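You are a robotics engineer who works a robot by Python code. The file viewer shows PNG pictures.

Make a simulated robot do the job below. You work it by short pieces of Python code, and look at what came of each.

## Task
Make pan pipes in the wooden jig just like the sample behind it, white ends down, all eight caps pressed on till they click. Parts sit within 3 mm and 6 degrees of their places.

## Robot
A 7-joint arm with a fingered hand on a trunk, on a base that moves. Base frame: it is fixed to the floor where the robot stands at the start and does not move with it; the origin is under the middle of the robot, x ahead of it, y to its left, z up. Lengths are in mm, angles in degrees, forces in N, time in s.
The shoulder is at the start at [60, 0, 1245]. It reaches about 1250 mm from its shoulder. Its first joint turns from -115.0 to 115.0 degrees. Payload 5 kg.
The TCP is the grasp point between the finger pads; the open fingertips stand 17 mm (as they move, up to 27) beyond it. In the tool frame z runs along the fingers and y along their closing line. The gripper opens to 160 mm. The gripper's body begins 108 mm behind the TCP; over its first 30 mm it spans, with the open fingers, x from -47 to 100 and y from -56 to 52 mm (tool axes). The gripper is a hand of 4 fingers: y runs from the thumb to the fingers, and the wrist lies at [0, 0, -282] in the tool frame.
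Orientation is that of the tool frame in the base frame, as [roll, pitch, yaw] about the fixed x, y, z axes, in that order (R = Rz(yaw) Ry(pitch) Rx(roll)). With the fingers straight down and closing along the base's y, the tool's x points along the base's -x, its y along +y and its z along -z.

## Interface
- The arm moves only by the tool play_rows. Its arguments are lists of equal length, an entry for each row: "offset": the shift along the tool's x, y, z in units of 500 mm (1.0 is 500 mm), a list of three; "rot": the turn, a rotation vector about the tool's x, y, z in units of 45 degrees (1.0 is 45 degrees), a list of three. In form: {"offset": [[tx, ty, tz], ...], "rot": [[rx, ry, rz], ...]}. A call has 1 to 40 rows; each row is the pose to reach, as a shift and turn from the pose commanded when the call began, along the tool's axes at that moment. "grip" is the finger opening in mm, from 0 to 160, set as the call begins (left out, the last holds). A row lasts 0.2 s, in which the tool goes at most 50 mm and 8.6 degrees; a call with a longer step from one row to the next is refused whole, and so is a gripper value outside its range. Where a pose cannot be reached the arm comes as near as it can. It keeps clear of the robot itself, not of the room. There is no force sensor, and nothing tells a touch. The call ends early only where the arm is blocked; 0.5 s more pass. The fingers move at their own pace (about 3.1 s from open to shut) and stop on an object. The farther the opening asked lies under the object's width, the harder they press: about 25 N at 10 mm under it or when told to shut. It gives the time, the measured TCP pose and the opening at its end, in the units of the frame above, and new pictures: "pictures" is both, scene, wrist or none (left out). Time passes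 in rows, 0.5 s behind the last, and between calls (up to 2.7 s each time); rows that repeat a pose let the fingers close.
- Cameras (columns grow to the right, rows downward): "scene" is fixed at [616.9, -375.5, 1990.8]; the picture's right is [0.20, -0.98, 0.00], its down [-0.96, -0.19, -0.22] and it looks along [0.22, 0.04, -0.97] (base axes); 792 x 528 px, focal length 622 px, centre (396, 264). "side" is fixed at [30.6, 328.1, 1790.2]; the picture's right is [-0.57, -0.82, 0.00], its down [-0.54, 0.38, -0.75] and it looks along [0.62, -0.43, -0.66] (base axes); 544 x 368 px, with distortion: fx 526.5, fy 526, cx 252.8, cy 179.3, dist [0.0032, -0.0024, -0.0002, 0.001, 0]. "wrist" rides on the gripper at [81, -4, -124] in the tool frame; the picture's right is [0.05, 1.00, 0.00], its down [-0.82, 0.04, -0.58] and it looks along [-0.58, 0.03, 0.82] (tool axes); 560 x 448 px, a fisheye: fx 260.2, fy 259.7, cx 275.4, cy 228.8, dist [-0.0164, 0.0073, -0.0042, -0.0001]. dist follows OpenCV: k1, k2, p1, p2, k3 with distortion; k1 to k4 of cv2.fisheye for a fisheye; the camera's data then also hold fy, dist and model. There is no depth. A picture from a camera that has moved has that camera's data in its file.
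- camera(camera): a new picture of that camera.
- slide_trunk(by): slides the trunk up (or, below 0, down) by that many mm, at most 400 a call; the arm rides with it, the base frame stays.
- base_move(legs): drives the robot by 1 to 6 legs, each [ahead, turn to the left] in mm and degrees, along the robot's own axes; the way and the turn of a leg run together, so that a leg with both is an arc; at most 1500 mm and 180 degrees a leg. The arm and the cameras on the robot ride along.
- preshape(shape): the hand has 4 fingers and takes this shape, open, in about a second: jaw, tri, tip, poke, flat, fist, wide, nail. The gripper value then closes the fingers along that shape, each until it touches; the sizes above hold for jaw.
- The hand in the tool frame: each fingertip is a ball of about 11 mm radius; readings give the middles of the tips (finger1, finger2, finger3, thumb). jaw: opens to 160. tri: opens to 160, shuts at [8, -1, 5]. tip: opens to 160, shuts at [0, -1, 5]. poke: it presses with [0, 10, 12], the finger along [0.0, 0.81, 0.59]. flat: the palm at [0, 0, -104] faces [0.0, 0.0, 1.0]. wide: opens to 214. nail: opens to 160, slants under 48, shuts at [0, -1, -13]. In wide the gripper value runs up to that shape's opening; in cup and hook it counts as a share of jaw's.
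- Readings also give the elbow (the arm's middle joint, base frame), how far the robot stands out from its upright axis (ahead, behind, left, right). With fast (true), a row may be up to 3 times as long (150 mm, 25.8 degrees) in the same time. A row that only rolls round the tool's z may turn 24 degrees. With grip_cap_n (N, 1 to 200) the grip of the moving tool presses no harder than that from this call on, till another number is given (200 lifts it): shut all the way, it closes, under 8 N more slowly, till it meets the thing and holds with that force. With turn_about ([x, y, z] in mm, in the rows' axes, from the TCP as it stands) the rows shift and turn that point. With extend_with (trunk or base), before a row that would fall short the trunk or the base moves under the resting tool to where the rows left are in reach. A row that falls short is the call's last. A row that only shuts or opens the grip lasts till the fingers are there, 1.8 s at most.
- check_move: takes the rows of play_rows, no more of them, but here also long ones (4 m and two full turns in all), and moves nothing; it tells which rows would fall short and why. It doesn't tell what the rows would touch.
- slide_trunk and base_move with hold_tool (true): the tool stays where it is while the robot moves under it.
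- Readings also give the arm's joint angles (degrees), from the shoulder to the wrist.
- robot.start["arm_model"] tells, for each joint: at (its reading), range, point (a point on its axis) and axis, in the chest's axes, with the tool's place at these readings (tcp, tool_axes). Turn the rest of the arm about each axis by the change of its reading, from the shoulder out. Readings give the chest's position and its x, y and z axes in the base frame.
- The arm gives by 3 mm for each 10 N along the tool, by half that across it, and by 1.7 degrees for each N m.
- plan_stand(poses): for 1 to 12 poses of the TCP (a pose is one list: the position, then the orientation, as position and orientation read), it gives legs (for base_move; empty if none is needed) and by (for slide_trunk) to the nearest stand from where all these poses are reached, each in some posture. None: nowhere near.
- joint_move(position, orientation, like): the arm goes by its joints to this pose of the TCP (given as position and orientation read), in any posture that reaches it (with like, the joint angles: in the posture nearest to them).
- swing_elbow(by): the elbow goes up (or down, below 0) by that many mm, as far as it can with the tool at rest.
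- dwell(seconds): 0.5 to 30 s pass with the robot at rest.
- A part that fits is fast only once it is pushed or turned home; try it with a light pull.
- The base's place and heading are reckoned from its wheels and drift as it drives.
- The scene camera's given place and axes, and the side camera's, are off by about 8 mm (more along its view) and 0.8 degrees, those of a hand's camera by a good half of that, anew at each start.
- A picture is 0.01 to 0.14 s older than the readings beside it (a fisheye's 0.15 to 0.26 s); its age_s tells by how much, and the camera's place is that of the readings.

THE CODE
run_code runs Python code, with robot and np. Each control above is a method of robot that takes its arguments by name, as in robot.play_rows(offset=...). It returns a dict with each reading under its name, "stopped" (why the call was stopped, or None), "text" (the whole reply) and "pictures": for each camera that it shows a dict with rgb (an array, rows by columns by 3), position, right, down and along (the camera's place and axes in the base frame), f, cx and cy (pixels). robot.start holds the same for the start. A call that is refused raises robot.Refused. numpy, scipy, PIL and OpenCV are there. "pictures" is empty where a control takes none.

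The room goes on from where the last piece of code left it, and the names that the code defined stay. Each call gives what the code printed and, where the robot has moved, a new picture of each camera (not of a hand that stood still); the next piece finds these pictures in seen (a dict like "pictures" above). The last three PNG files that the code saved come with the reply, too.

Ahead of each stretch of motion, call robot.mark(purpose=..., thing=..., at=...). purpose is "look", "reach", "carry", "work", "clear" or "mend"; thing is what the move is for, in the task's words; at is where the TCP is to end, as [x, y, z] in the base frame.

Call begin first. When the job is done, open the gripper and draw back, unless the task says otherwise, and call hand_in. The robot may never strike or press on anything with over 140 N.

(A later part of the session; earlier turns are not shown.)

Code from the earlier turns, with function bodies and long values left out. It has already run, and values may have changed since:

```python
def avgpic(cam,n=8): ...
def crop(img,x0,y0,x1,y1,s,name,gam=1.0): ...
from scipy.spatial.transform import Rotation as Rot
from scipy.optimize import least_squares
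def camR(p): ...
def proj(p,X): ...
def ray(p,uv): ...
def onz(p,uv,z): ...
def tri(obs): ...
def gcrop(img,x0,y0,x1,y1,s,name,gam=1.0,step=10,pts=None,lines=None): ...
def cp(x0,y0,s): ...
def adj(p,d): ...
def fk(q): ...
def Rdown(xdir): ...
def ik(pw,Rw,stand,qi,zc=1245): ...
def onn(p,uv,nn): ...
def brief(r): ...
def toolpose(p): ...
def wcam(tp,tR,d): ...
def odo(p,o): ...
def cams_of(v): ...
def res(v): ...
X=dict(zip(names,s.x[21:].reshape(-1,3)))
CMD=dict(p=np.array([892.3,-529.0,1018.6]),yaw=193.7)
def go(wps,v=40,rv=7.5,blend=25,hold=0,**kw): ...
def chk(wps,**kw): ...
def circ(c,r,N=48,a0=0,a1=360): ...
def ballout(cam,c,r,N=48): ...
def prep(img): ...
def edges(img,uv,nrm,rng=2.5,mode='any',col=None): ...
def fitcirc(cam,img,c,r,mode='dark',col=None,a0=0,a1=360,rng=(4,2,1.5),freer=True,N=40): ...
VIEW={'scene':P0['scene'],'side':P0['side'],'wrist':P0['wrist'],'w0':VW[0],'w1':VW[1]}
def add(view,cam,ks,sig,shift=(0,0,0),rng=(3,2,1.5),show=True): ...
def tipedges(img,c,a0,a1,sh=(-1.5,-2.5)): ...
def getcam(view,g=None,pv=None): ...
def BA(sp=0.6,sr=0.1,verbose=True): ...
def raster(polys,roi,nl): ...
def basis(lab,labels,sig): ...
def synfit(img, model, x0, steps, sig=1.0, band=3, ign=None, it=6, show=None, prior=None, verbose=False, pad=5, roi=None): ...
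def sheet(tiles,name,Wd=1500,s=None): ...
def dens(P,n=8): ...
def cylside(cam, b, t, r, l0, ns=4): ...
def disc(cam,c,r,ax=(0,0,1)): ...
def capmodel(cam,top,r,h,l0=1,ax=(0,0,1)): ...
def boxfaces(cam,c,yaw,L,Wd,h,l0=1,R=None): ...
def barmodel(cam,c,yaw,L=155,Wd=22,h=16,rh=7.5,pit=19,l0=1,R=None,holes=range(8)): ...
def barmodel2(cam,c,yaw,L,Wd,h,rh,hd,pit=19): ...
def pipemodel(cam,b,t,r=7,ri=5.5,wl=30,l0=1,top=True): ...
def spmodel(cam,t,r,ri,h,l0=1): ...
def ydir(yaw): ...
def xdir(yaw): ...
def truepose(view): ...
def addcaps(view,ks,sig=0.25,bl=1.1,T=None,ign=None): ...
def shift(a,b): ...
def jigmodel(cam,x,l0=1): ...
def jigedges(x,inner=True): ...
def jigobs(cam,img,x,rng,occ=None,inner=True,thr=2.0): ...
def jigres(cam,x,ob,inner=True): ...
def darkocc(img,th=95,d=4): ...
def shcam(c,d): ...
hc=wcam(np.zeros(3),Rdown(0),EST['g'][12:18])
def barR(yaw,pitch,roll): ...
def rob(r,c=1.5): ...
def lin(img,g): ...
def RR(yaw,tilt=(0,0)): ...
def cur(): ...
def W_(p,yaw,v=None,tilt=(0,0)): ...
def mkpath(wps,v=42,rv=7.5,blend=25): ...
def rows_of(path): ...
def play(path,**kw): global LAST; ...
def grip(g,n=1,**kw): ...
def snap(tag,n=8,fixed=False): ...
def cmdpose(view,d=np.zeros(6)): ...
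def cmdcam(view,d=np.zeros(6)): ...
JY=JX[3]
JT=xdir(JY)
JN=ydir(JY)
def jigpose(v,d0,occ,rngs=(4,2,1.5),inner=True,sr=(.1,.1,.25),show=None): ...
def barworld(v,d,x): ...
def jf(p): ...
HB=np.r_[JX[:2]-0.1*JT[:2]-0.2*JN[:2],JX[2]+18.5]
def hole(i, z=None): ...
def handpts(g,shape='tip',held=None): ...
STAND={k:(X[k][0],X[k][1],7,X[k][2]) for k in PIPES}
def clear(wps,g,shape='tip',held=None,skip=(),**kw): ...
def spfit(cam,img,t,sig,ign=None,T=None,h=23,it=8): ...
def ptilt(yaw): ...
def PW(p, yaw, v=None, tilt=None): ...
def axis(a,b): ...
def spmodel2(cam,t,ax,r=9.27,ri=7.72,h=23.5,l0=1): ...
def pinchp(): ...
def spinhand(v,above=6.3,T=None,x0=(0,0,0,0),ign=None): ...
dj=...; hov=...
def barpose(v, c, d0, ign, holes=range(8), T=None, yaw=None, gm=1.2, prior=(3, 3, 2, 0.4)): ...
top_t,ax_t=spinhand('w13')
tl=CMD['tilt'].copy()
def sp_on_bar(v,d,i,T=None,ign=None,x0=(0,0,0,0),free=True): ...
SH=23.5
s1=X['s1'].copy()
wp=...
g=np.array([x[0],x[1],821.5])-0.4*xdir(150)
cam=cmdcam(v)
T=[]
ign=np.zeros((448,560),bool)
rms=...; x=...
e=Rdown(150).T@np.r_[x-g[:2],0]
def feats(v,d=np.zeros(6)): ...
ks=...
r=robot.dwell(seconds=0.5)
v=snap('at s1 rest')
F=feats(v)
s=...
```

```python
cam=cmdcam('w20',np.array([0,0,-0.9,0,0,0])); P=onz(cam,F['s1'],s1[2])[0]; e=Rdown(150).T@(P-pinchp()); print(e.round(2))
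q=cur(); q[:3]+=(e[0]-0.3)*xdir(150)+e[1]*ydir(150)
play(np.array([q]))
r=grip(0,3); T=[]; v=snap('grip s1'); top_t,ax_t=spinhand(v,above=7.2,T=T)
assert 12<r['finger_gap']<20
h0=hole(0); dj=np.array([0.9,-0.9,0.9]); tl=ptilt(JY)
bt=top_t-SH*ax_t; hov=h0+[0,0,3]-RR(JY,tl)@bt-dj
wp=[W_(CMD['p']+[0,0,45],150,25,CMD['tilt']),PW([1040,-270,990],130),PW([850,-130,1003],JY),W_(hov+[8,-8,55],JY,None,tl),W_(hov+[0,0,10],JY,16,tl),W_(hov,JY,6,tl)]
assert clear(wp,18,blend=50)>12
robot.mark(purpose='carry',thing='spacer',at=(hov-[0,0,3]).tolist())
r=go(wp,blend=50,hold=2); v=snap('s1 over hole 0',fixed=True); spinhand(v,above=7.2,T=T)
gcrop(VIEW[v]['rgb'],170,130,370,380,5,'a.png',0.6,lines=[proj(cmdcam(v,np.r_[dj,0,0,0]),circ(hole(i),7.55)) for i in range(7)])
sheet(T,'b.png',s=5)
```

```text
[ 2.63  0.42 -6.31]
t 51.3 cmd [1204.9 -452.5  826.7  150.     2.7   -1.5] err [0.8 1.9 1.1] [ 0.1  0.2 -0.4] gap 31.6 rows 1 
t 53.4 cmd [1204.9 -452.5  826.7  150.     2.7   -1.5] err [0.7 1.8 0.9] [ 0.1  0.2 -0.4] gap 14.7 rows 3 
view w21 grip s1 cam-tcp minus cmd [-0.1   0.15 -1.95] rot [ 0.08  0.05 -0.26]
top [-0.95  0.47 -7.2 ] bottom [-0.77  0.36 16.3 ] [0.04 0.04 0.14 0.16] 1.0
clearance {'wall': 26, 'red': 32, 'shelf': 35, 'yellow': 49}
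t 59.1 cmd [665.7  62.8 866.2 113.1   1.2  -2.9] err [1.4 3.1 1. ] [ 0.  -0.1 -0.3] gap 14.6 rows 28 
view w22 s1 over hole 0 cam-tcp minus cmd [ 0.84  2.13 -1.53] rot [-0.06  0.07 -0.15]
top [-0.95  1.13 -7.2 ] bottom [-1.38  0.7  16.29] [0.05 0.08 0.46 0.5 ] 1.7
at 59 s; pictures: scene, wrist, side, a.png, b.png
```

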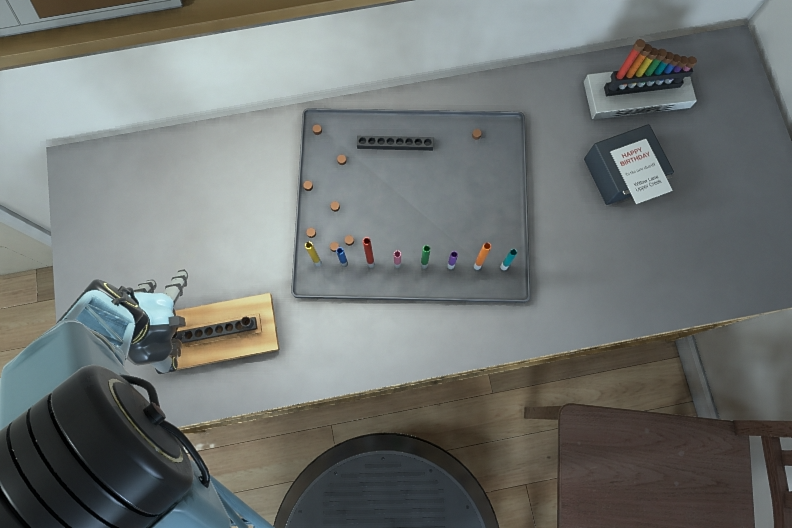

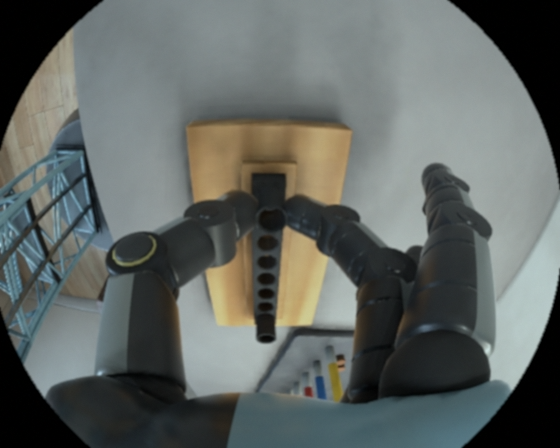

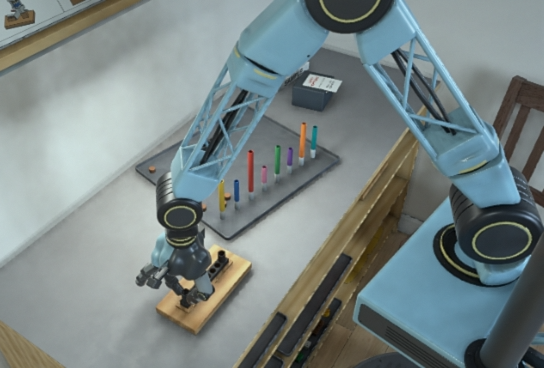

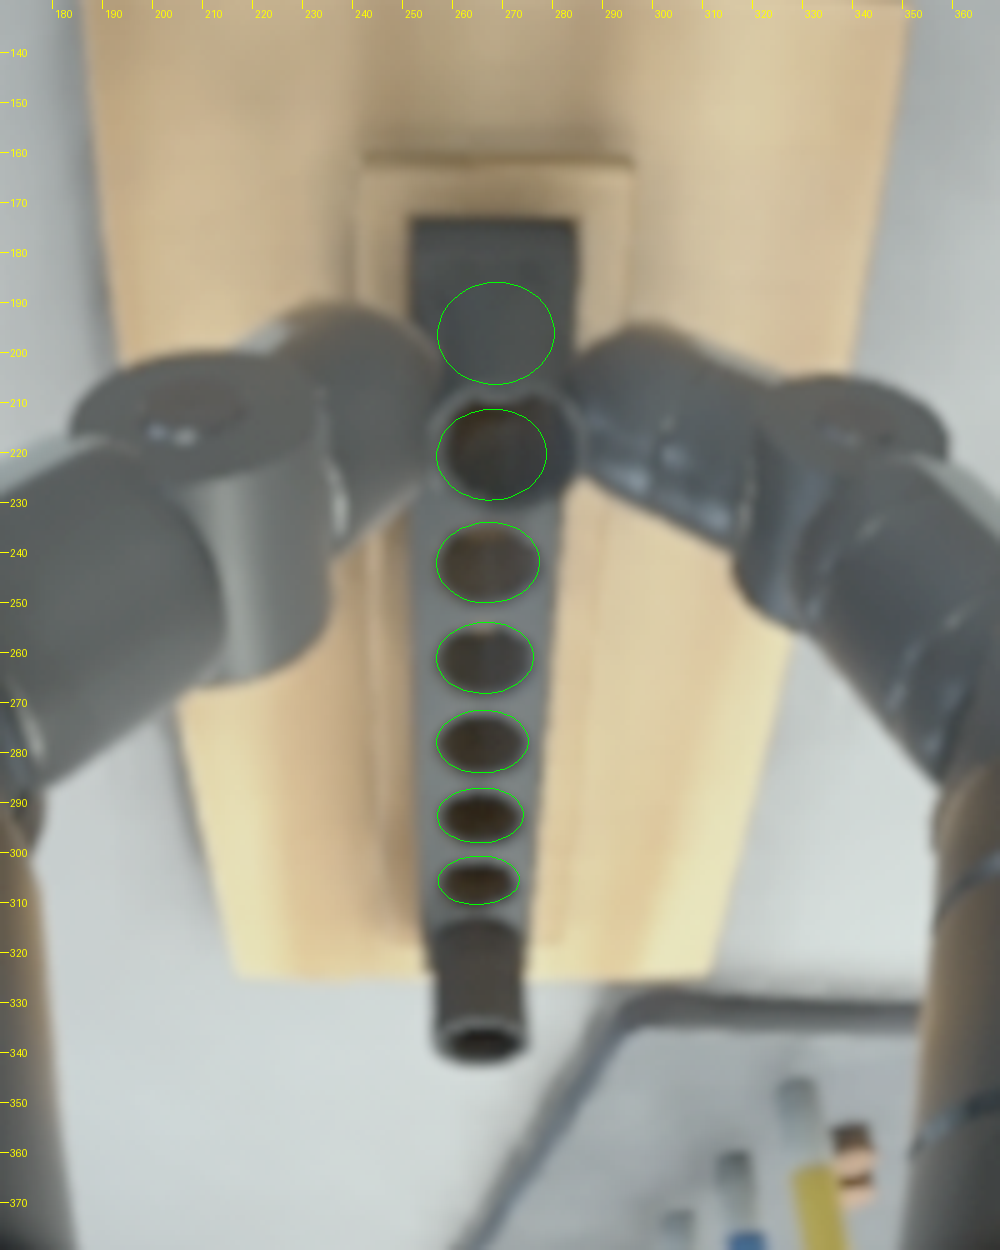

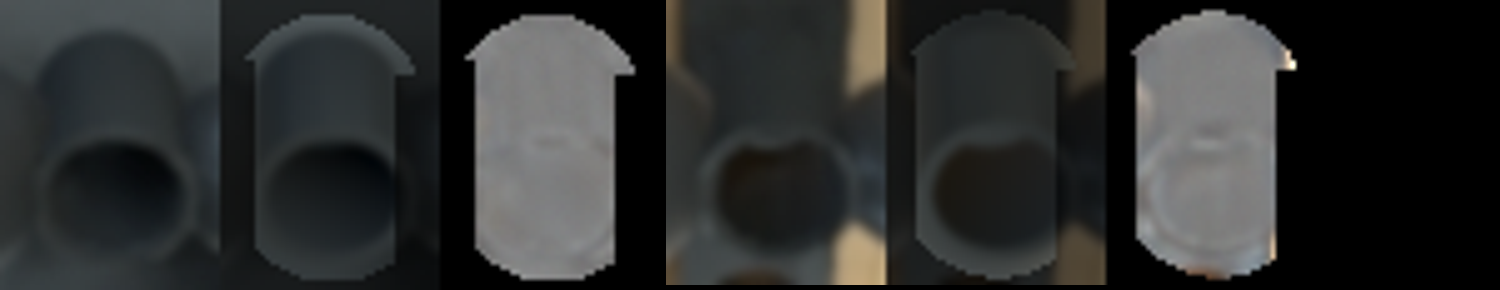

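```python
v='w22'; T=[]
ign=np.zeros((448,560),bool); ign[:233]=True; ign[311:]=True; ign[:245,283:]=True
da=barpose(v,HB,np.r_[dj,0,0,0],ign,T=T)
occ=darkocc(VIEW[v]['rgb'],95); occ[170:345,248:288]=True
db=jigpose(v,da,occ,rngs=(2,1.5),show='a.png'); print('jig',db.round(2),(db[:3]@JT).round(2),(db[:3]@JN).round(2))
for d in(da,db):
    cam=cmdcam(v,d)
    print([(((f:=fitcirc(cam,VIEW[v]['rgb'],hole(i),7.55,'dark',rng=(1.5,1)))['c']-hole(i))@np.array([JT,JN]).T).round(2).tolist() for i in range(2,7)])
    tt,aa=spinhand(v,above=7.2); tp,tR=cmdpose(v,d)
    for P in(tp+tR@tt,tp+tR@(tt-SH*aa)): e=P-hole(0); print((e@JT).round(2),(e@JN).round(2),e[2].round(2))
sheet(T,'b.png',s=5)
```

```text
w22 view offset [ 1.08 -0.58  0.21  0.06] in t,n -0.96 0.77 sd [0.08 0.12 0.13 0.05] 3.5
0 board 14 0.32 0.39
1 board 5 -0.12 0.25
2 board 11 0.29 0.17
3 board 16 -0.21 0.1
4 light 8 -0.71 0.46
6 light 12 -0.42 0.34
7 light 4 0.42 0.46
jig [ 1.51 -0.89  0.17  0.02  0.07 -0.14] -1.41 1.05
[[0.18, 0.22], [0.12, 0.34], [0.24, 0.24], [0.13, 0.46], [0.02, 0.27]]
top [-0.95  1.13 -7.2 ] bottom [-1.38  0.7  16.29] [0.05 0.08 0.46 0.5 ] 1.7
0.04 1.06 25.81
-0.39 0.63 2.32
[[-0.19, 0.38], [-0.24, 0.4], [-0.09, 0.23], [-0.16, 0.39], [-0.25, 0.13]]
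top [-0.95  1.13 -7.2 ] bottom [-1.38  0.7  16.29] [0.05 0.08 0.46 0.5 ] 1.7
-0.41 1.34 25.77
-0.82 0.89 2.28
at 59 s; pictures: a.png, b.png
```

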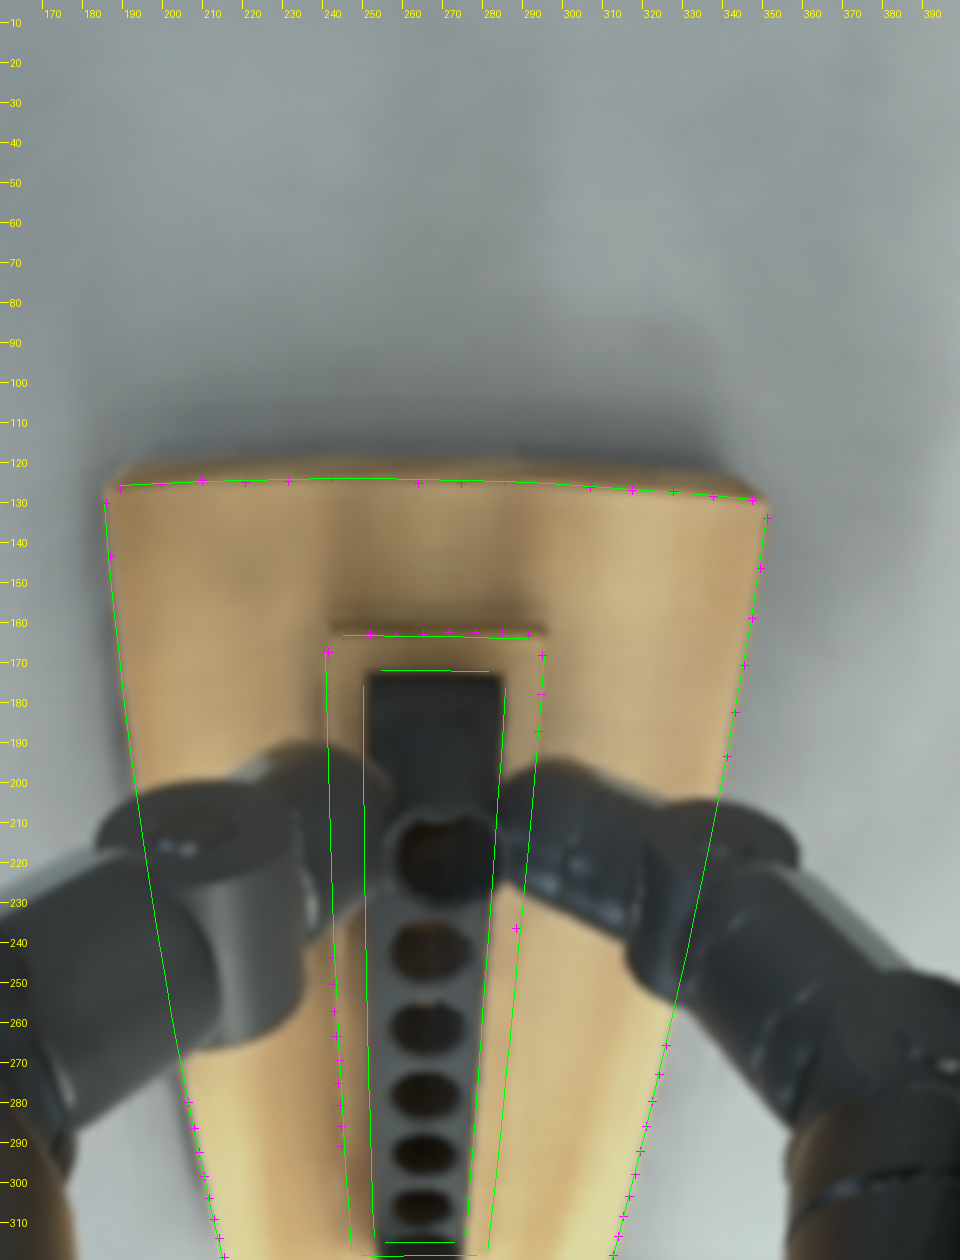

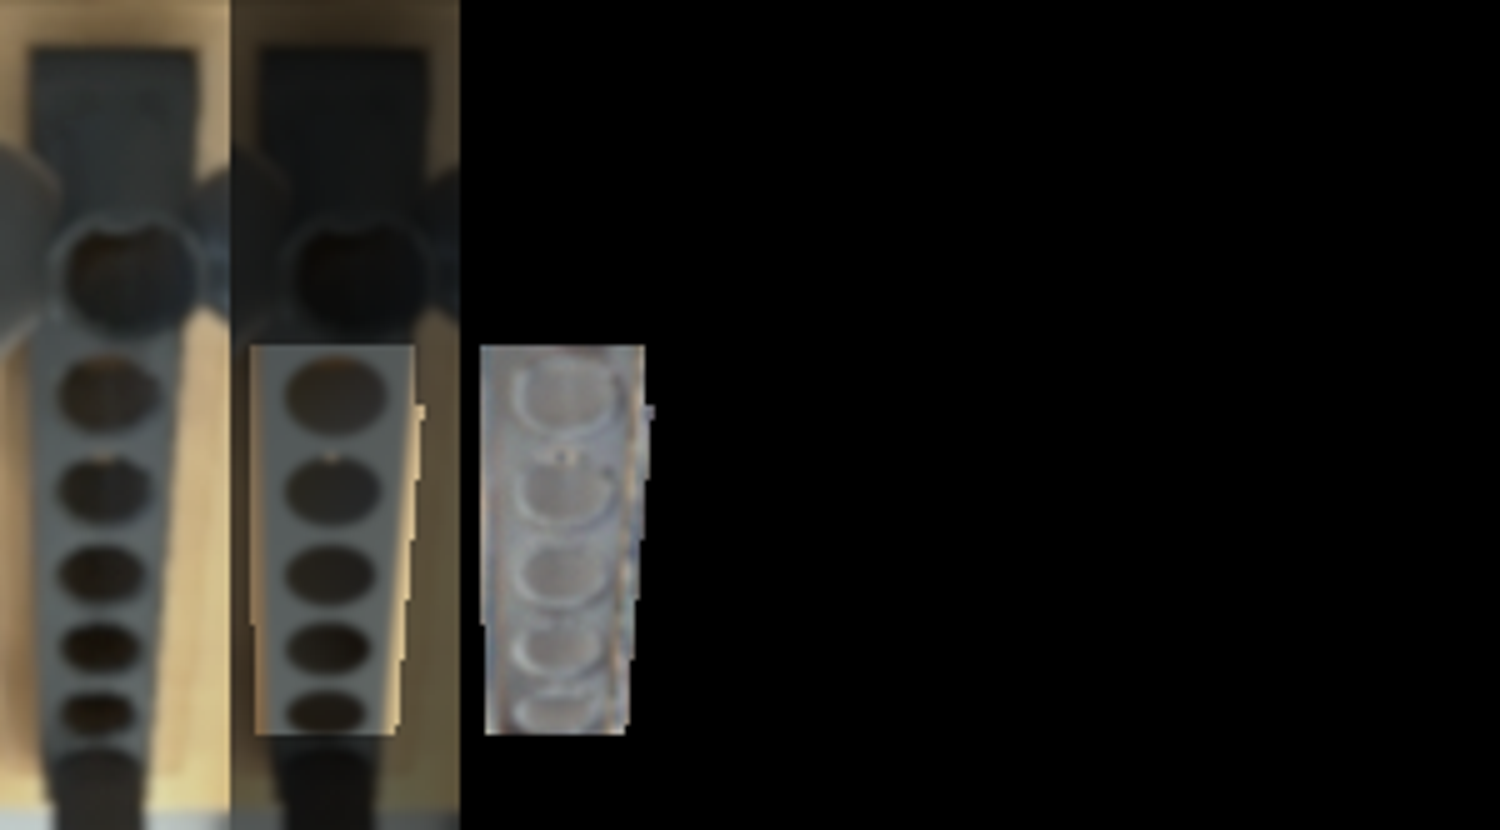

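```python
tgt=CMD['p']+0.2*JT-0.7*JN+[0,0,-3.1]
go([W_(tgt,JY,3,tl)],hold=2)
def check0(tag,d0):
    v=snap(tag,fixed=True)
    ign=np.zeros((448,560),bool); ign[:235]=True; ign[313:]=True; ign[:247,283:]=True
    da=barpose(v,HB,d0,ign)
    occ=darkocc(VIEW[v]['rgb'],95); occ[170:348,248:288]=True
    db=jigpose(v,da,occ,rngs=(2,1.5)); print('jig',db.round(2),(db[:3]@JT).round(2),(db[:3]@JN).round(2))
    ig=np.zeros((448,560),bool); ig[:198]=True; ig[:226,:254]=True; ig[:226,285:]=True
    xs=[sp_on_bar(v,d,0,None,ig,free=False) for d in(da,db)]
    cam=cmdcam(v,da)
    gcrop(VIEW[v]['rgb'],230,160,310,260,12,'b.png',0.55,lines=[proj(cam,circ(hole(2),7.55)),proj(cam,circ(hole(0),9.27)),proj(cam,circ(hole(0)+[0,0,SH],9.27)),proj(cam,circ(hole(0)+[0,0,SH],7.7))])
    return da,np.mean(xs,0)
da,e=check0('s1 down',da)
if np.abs(e[:2]).max()<0.5:
    robot.mark(purpose='clear',thing='spacer',at=CMD['p'].tolist())
    grip(30,3); da,e=check0('s1 released',da)
```

```text
t 60.0 cmd [665.   62.7 863.1 113.1   1.2  -2.9] err [1.5 1.7 0.5] [ 0.  -0.1 -0.3] gap 14.6 rows 4 
view w23 s1 down cam-tcp minus cmd [ 0.76  2.56 -0.44] rot [ 0.13  0.04 -0.12]
w23 view offset [ 0.74 -0.04  1.03  0.06] in t,n -0.32 0.66 sd [0.1  0.16 0.17 0.04] 3.3
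jig [ 1.26 -0.46  0.98  0.01  0.05 -0.2 ] -0.92 0.97
spacer foot t,n [0.94 0.23] top [0.94 0.23] [0.07 0.06 0.01 0.01] 2.2
spacer foot t,n [0.36 0.51] top [0.36 0.51] [0.07 0.06 0.01 0.01] 2.2
at 60 s; pictures: scene, wrist, side, b.png
```

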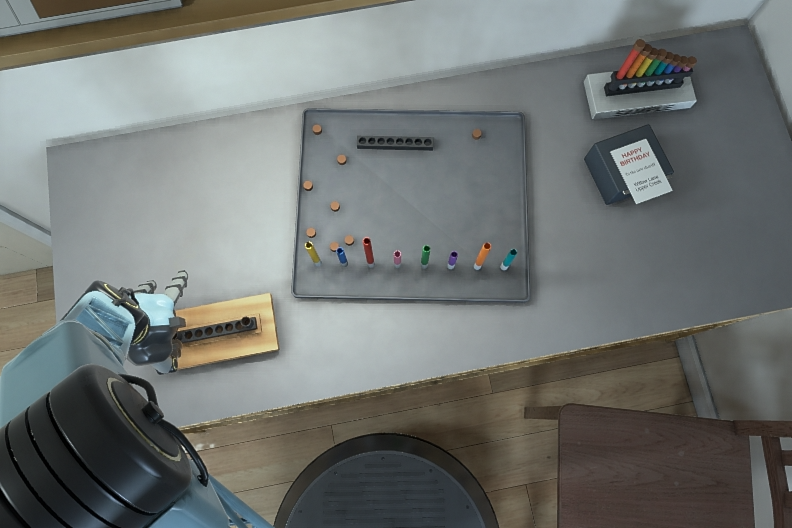

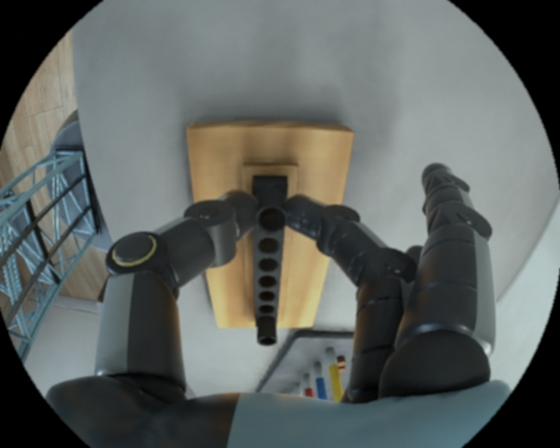

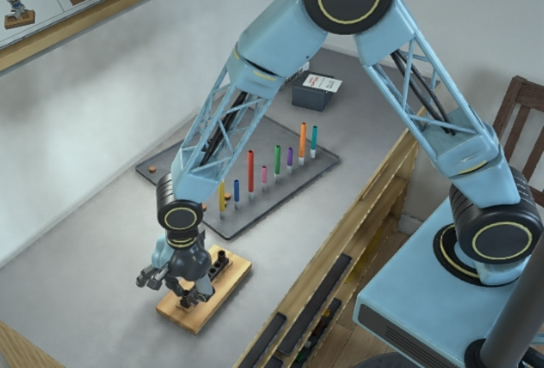

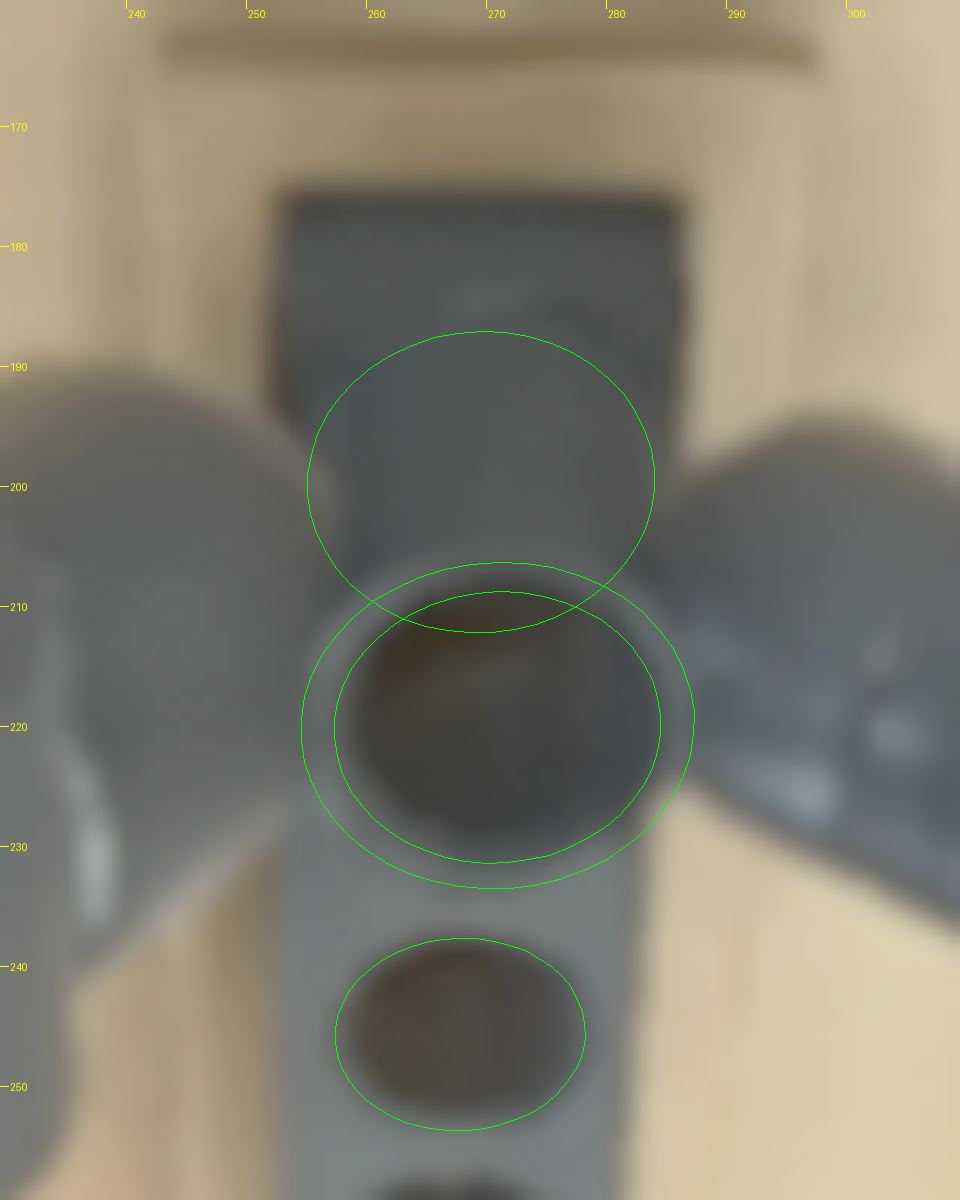

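```python
q=cur(); q[:3]+=-0.7*JT-0.15*JN
play(np.array([q]))
robot.mark(purpose='clear',thing='spacer',at=CMD['p'].tolist())
grip(30,3); da,e=check0('s1 released',da)
```

```text
t 60.5 cmd [665.1  62.  863.1 113.1   1.2  -2.9] err [1.3 2.1 0.3] [ 0.  -0.1 -0.3] gap 14.6 rows 1 
t 62.5 cmd [665.1  62.  863.1 113.1   1.2  -2.9] err [1.3 2.1 0.3] [ 0.  -0.1 -0.3] gap 31.4 rows 3 
view w24 s1 released cam-tcp minus cmd [-0.33  1.95 -0.78] rot [ 0.03 -0.01 -0.1 ]
w24 view offset [ 0.72 -0.06  0.93  0.23] in t,n -0.34 0.64 sd [0.1  0.13 0.14 0.05] 3.3
jig [ 1.6  -0.47  0.48 -0.03  0.06 -0.23] -1.06 1.29
spacer foot t,n [ 0.39 -0.1 ] top [ 0.39 -0.1 ] [0.05 0.04 0.01 0.01] 2.0
spacer foot t,n [-0.06  0.54] top [-0.06  0.54] [0.04 0.04 0.01 0.01] 1.9
at 63 s; pictures: scene, wrist, side, b.png
```

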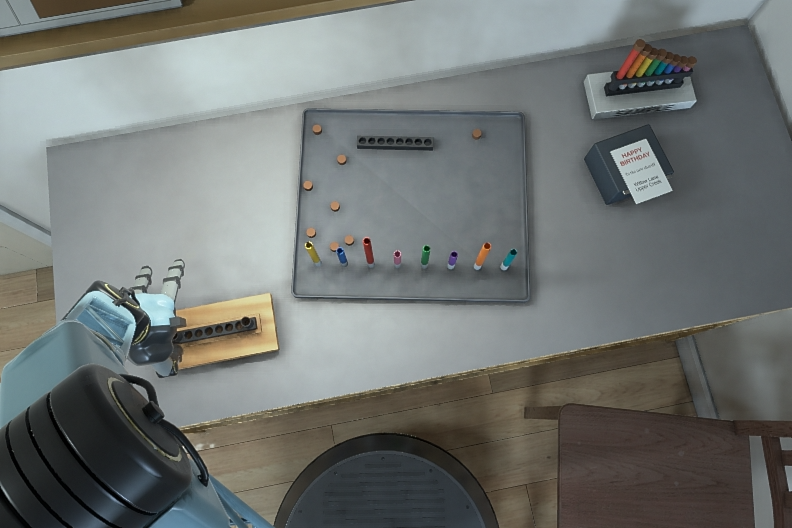

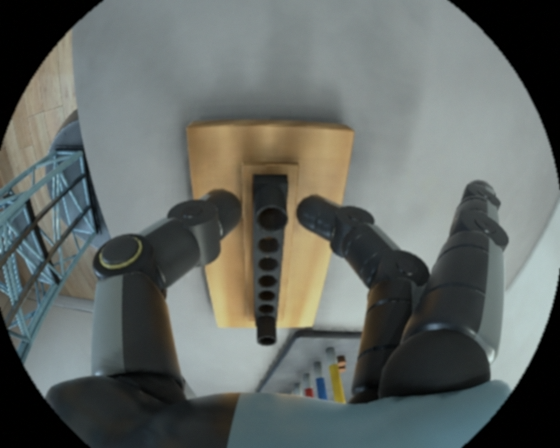

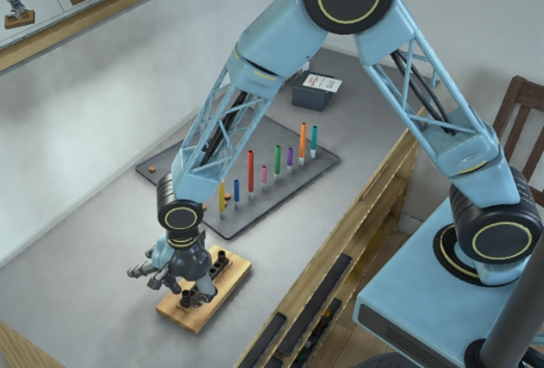

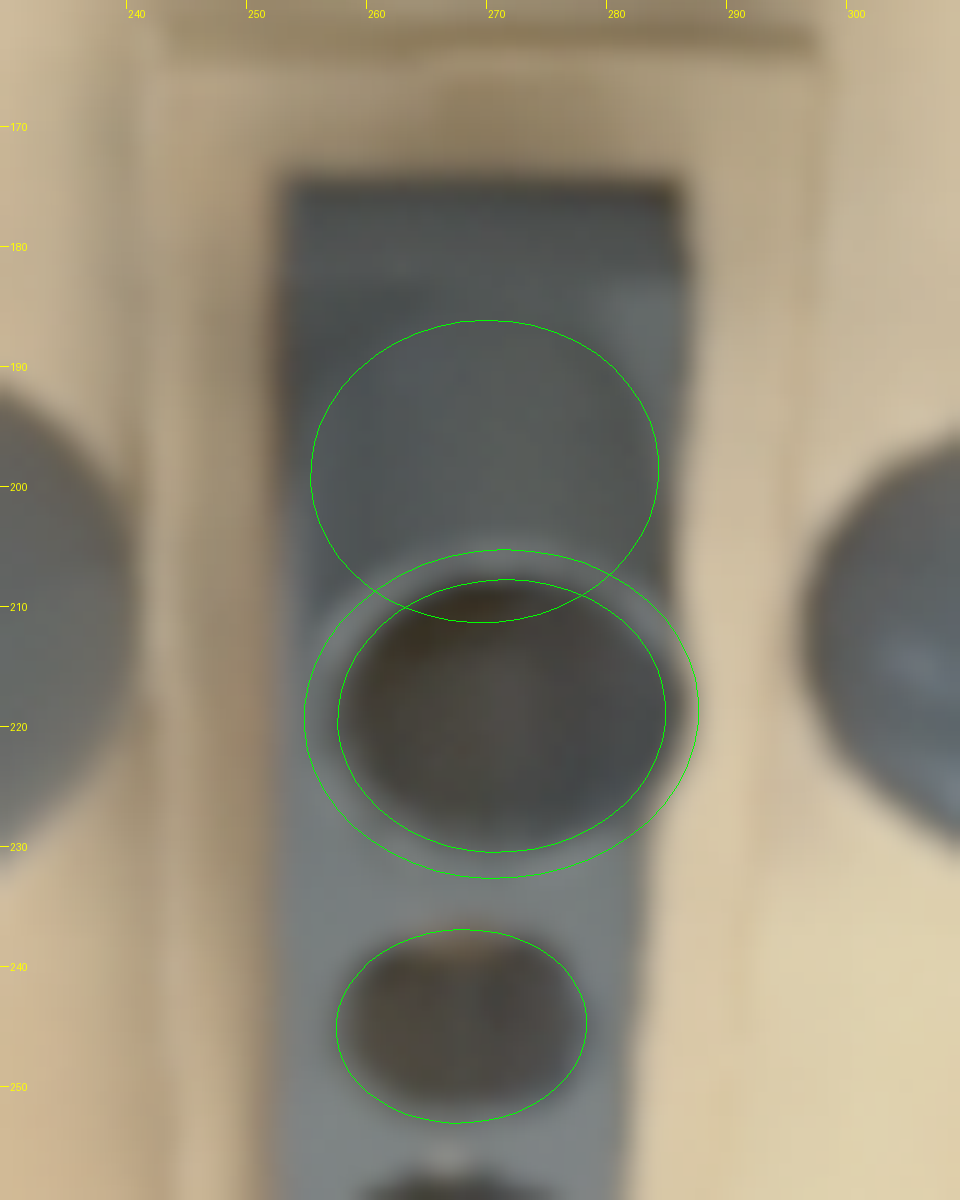

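```python
STAND['sp0']=(*hole(0)[:2],9.3,HB[2]+SH)
robot.mark(purpose='reach',thing='upper bar',at=[1142.6,-247.2,823])
go([W_(CMD['p']+[0,0,45],JY,30,CMD['tilt']),PW([745,0,965],JY)])
r=robot.preshape(shape='jaw'); LAST=r
cA=(X['A0']+X['A7'])/2; yA=np.degrees(np.arctan2(*(X['A0']-X['A7'])[1::-1]))%360; print(cA,yA)
wp=[PW([880,-70,990],108),PW([1060,-190,950],yA),PW([cA[0]-5,cA[1]+3,875],yA),PW([cA[0],cA[1],845],yA,20)]
assert clear(wp,[40,130],shape='jaw',blend=50)>8
r=go(wp,blend=50,hold=2,grip=38,grip_cap_n=200)
v=snap('over A'); T=[]
ign=np.zeros((448,560),bool); ign[140:285,296:]=True; ign[186:250,:243]=True
L=[]; cam=cmdcam(v)
for i in range(8):
    f=fitcirc(cam,VIEW[v]['rgb'],X['A%d'%i],7.5,'dark'); L.append(f); print(i,(Rdown(yA).T@(f['c']-X['A%d'%i])).round(2),round(f['r'],2))
s=least_squares(lambda d:np.r_[rob(((proj(cmdcam(v,d),[X['A%d'%i] for i in range(8)])-[f['uv'] for f in L])/.3).ravel()),d/[5,5,3,.05,.05,1]],np.zeros(6)); dA=s.x; print(dA.round(2))
gcrop(VIEW[v]['rgb'],200,40,350,320,5,'a.png',0.7,lines=[f['ring'] for f in L])
```

```text
t 64.3 cmd [747.    0.8 970.2 113.1   1.2  -2.9] err [1.7 1.4 2.7] [ 0.1 -0.1 -0.3] gap 31.4 rows 7 
[1142.60200121 -247.26029026  822.50607868] 100.68779713905779
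clearance {'yellow': 23, 'wall': 34, 'shelf': 53, 'blue': 66}
t 69.0 cmd [1144.7 -246.9  850.2  100.7    0.6   -3. ] err [-1.4  2.5  2.9] [ 0.2  0.1 -0.2] gap 38.3 rows 18 
view w25 over A cam-tcp minus cmd [-0.5   1.5   2.22] rot [ 0.15  0.09 -0.11]
0 [ 1.27 -0.83 -0.  ] 7.65
1 [ 1.46 -1.02 -0.  ] 7.62
2 [ 1.53 -1.12 -0.  ] 7.51
3 [ 1.53 -1.22 -0.  ] 7.36
4 [ 1.46 -1.52 -0.  ] 7.32
5 [ 1.38 -1.36 -0.  ] 7.26
6 [ 1.4  -1.56 -0.  ] 7.15
7 [ 1.41 -1.7  -0.  ] 7.19
[ 1.53 -1.11  0.09  0.    0.    0.36]
at 69 s; pictures: scene, wrist, side, a.png
```

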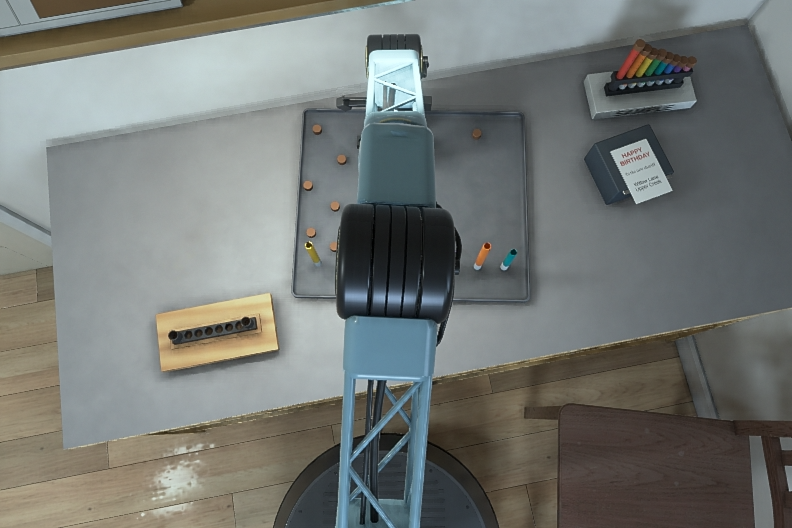

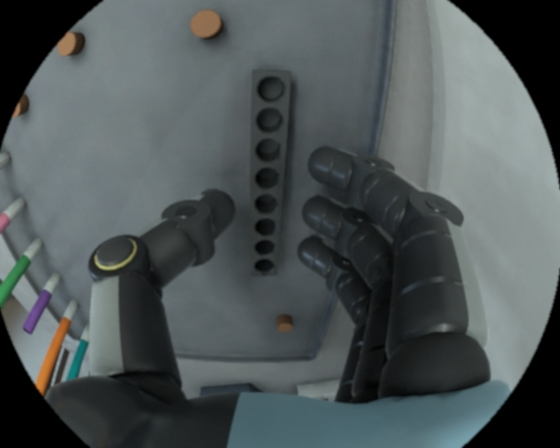

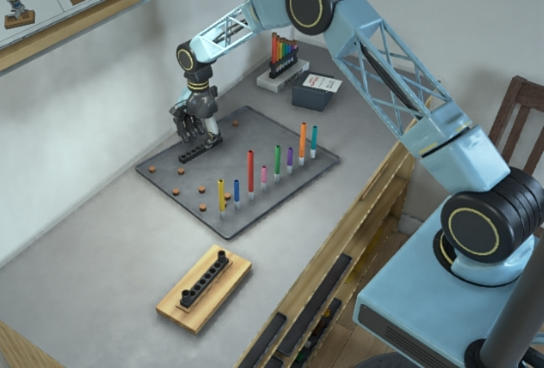

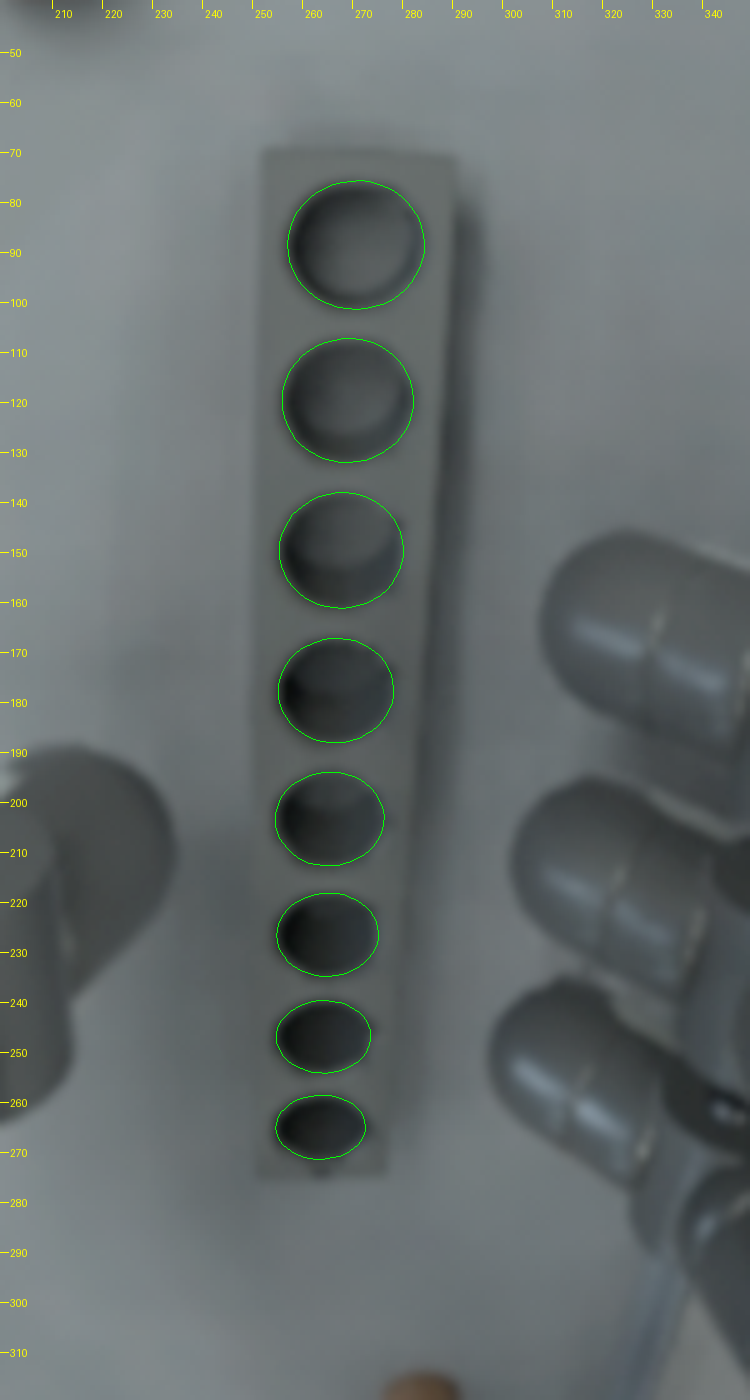

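```python
g=np.r_[cA[:2],817.6]-dA[:3]; yg=yA-0.9
go([PW(g+[0,0,12],yg,16),PW(g,yg,8)])
r=grip(10,3); print(r['fingertips']); assert 17<r['finger_gap']<24
v=snap('grip A')
def barinhand(v,x0,T=None,ign=None,gm=1.2):
    if ign is None: ign=np.zeros((448,560),bool); ign[140:285,283:]=True; ign[186:250,:254]=True
    x,sd,rms=synfit(lin(VIEW[v]['rgb'],gm),lambda x:barmodel(hc,x[:3],0,156.6,21.75,17,7.58,19,R=barR(x[3],x[4],x[5])),x0,[.2,.2,.3,.2,.3,.8],sig=1,band=2,ign=ign,show=T,it=10); print('bar in hand',x.round(2),round(rms,1)); return x
uv=[fitcirc(hc,VIEW[v]['rgb'],np.array([19*(i-3.5),2.4,-0.3]),7.5,'dark')['uv'] for i in range(8)]
s=least_squares(lambda x:rob(((proj(hc,[x[:3]+barR(x[3],0,0)[:,0]*19*(i-3.5) for i in range(8)])-uv)/.3).ravel()),[0,2.4,-.3,.5]); print(s.x.round(2)); bhA=np.r_[s.x,0,3.2]
UB=HB+[0,0,SH+17.4]   # where the upper bar's top centre is to be
yw=JY-bhA[3]-0.05; tl=ptilt(JY); dj=np.array([1.2,-0.8,0.6])
hov=UB+[0,0,7]-RR(yw,tl)@Rdown(0).T@bhA[:3]-dj
held=[[x_,0,8,14] for x_ in range(-70,71,14)]
wp=[W_(CMD['p']+[0,0,45],yg,25,CMD['tilt']),PW([1050,-130,960],104),PW([880,-10,985],110),W_(hov+[15,0,60],yw,None,tl),W_(hov+[0,0,12],yw,16,tl),W_(hov,yw,7,tl)]
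assert clear(wp,20,shape='jaw',held=held,blend=50,skip=['sp0','sp7'])>12
robot.mark(purpose='carry',thing='upper bar',at=(hov-[0,0,7]).tolist())
r=go(wp,blend=50,hold=2); v=snap('A over spacers',fixed=True); T=[]
bhA=barinhand(v,bhA,T)
occ=darkocc(VIEW[v]['rgb'],95); occ[68:310,246:299]=True
d=jigpose(v,np.r_[dj,0,0,0],occ,show='a.png'); print(d.round(2))
top,R=barworld(v,d,bhA); e=top-UB; print('top t,n,z',(e@JT).round(2),(e@JN).round(2),e[2].round(2),np.degrees(Rot.from_matrix(R).as_euler('xyz')).round(2),JY)
gcrop(VIEW[v]['rgb'],235,55,315,155,11,'b.png',0.6); sheet(T,'c.png',s=4)
```

```text
t 70.0 cmd [1143.2 -245.8  822.7   99.8    0.5   -3.1] err [-0.6  1.2  2.9] [0.2 0.2 0.2] gap 38.5 rows 3 
t 71.6 cmd [1143.2 -245.8  822.7   99.8    0.5   -3.1] err [-0.5  2.2  2.5] [0.2 0.2 0.2] gap 17.9 rows 3 
[[30.2, 18.2, 6.2], [-0.1, 17.9, 6.6], [-30.1, 18.2, 5.9], [-0.6, -21.3, 3.3]]
view w26 grip A cam-tcp minus cmd [-0.77  1.75  1.6 ] rot [0.13 0.18 0.28]
[ 0.55  3.43 -0.28 -0.18]
clearance {'wall': 43, 'shelf': 46, 'yellow': 68, 'red': 112}
t 76.3 cmd [693.5   1.  890.4 113.2   1.2  -2.9] err [-0.1  3.3 -1.3] [0.  0.  0.2] gap 16.4 rows 23 
view w27 A over spacers cam-tcp minus cmd [-0.15  2.85 -0.8 ] rot [-0.09  0.03  0.2 ]
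bar in hand [ 0.08  3.15 -0.35 -0.05 -0.6   4.06] 5.0
0 board 16 -0.13 0.16
1 board 5 0.25 0.16
2 board 1 1.34 0.0
3 board 10 -0.2 0.06
4 light 8 0.36 0.33
6 light 16 -0.13 0.4
7 light 1 1.01 0.0
[ 1.12 -0.76 -1.74 -0.1   0.02  0.05]
top t,n,z -0.4 0.22 4.61 [  1.01  -0.51 113.21] 113.05746941431974
at 76 s; pictures: scene, wrist, side, a.png, b.png, c.png
```

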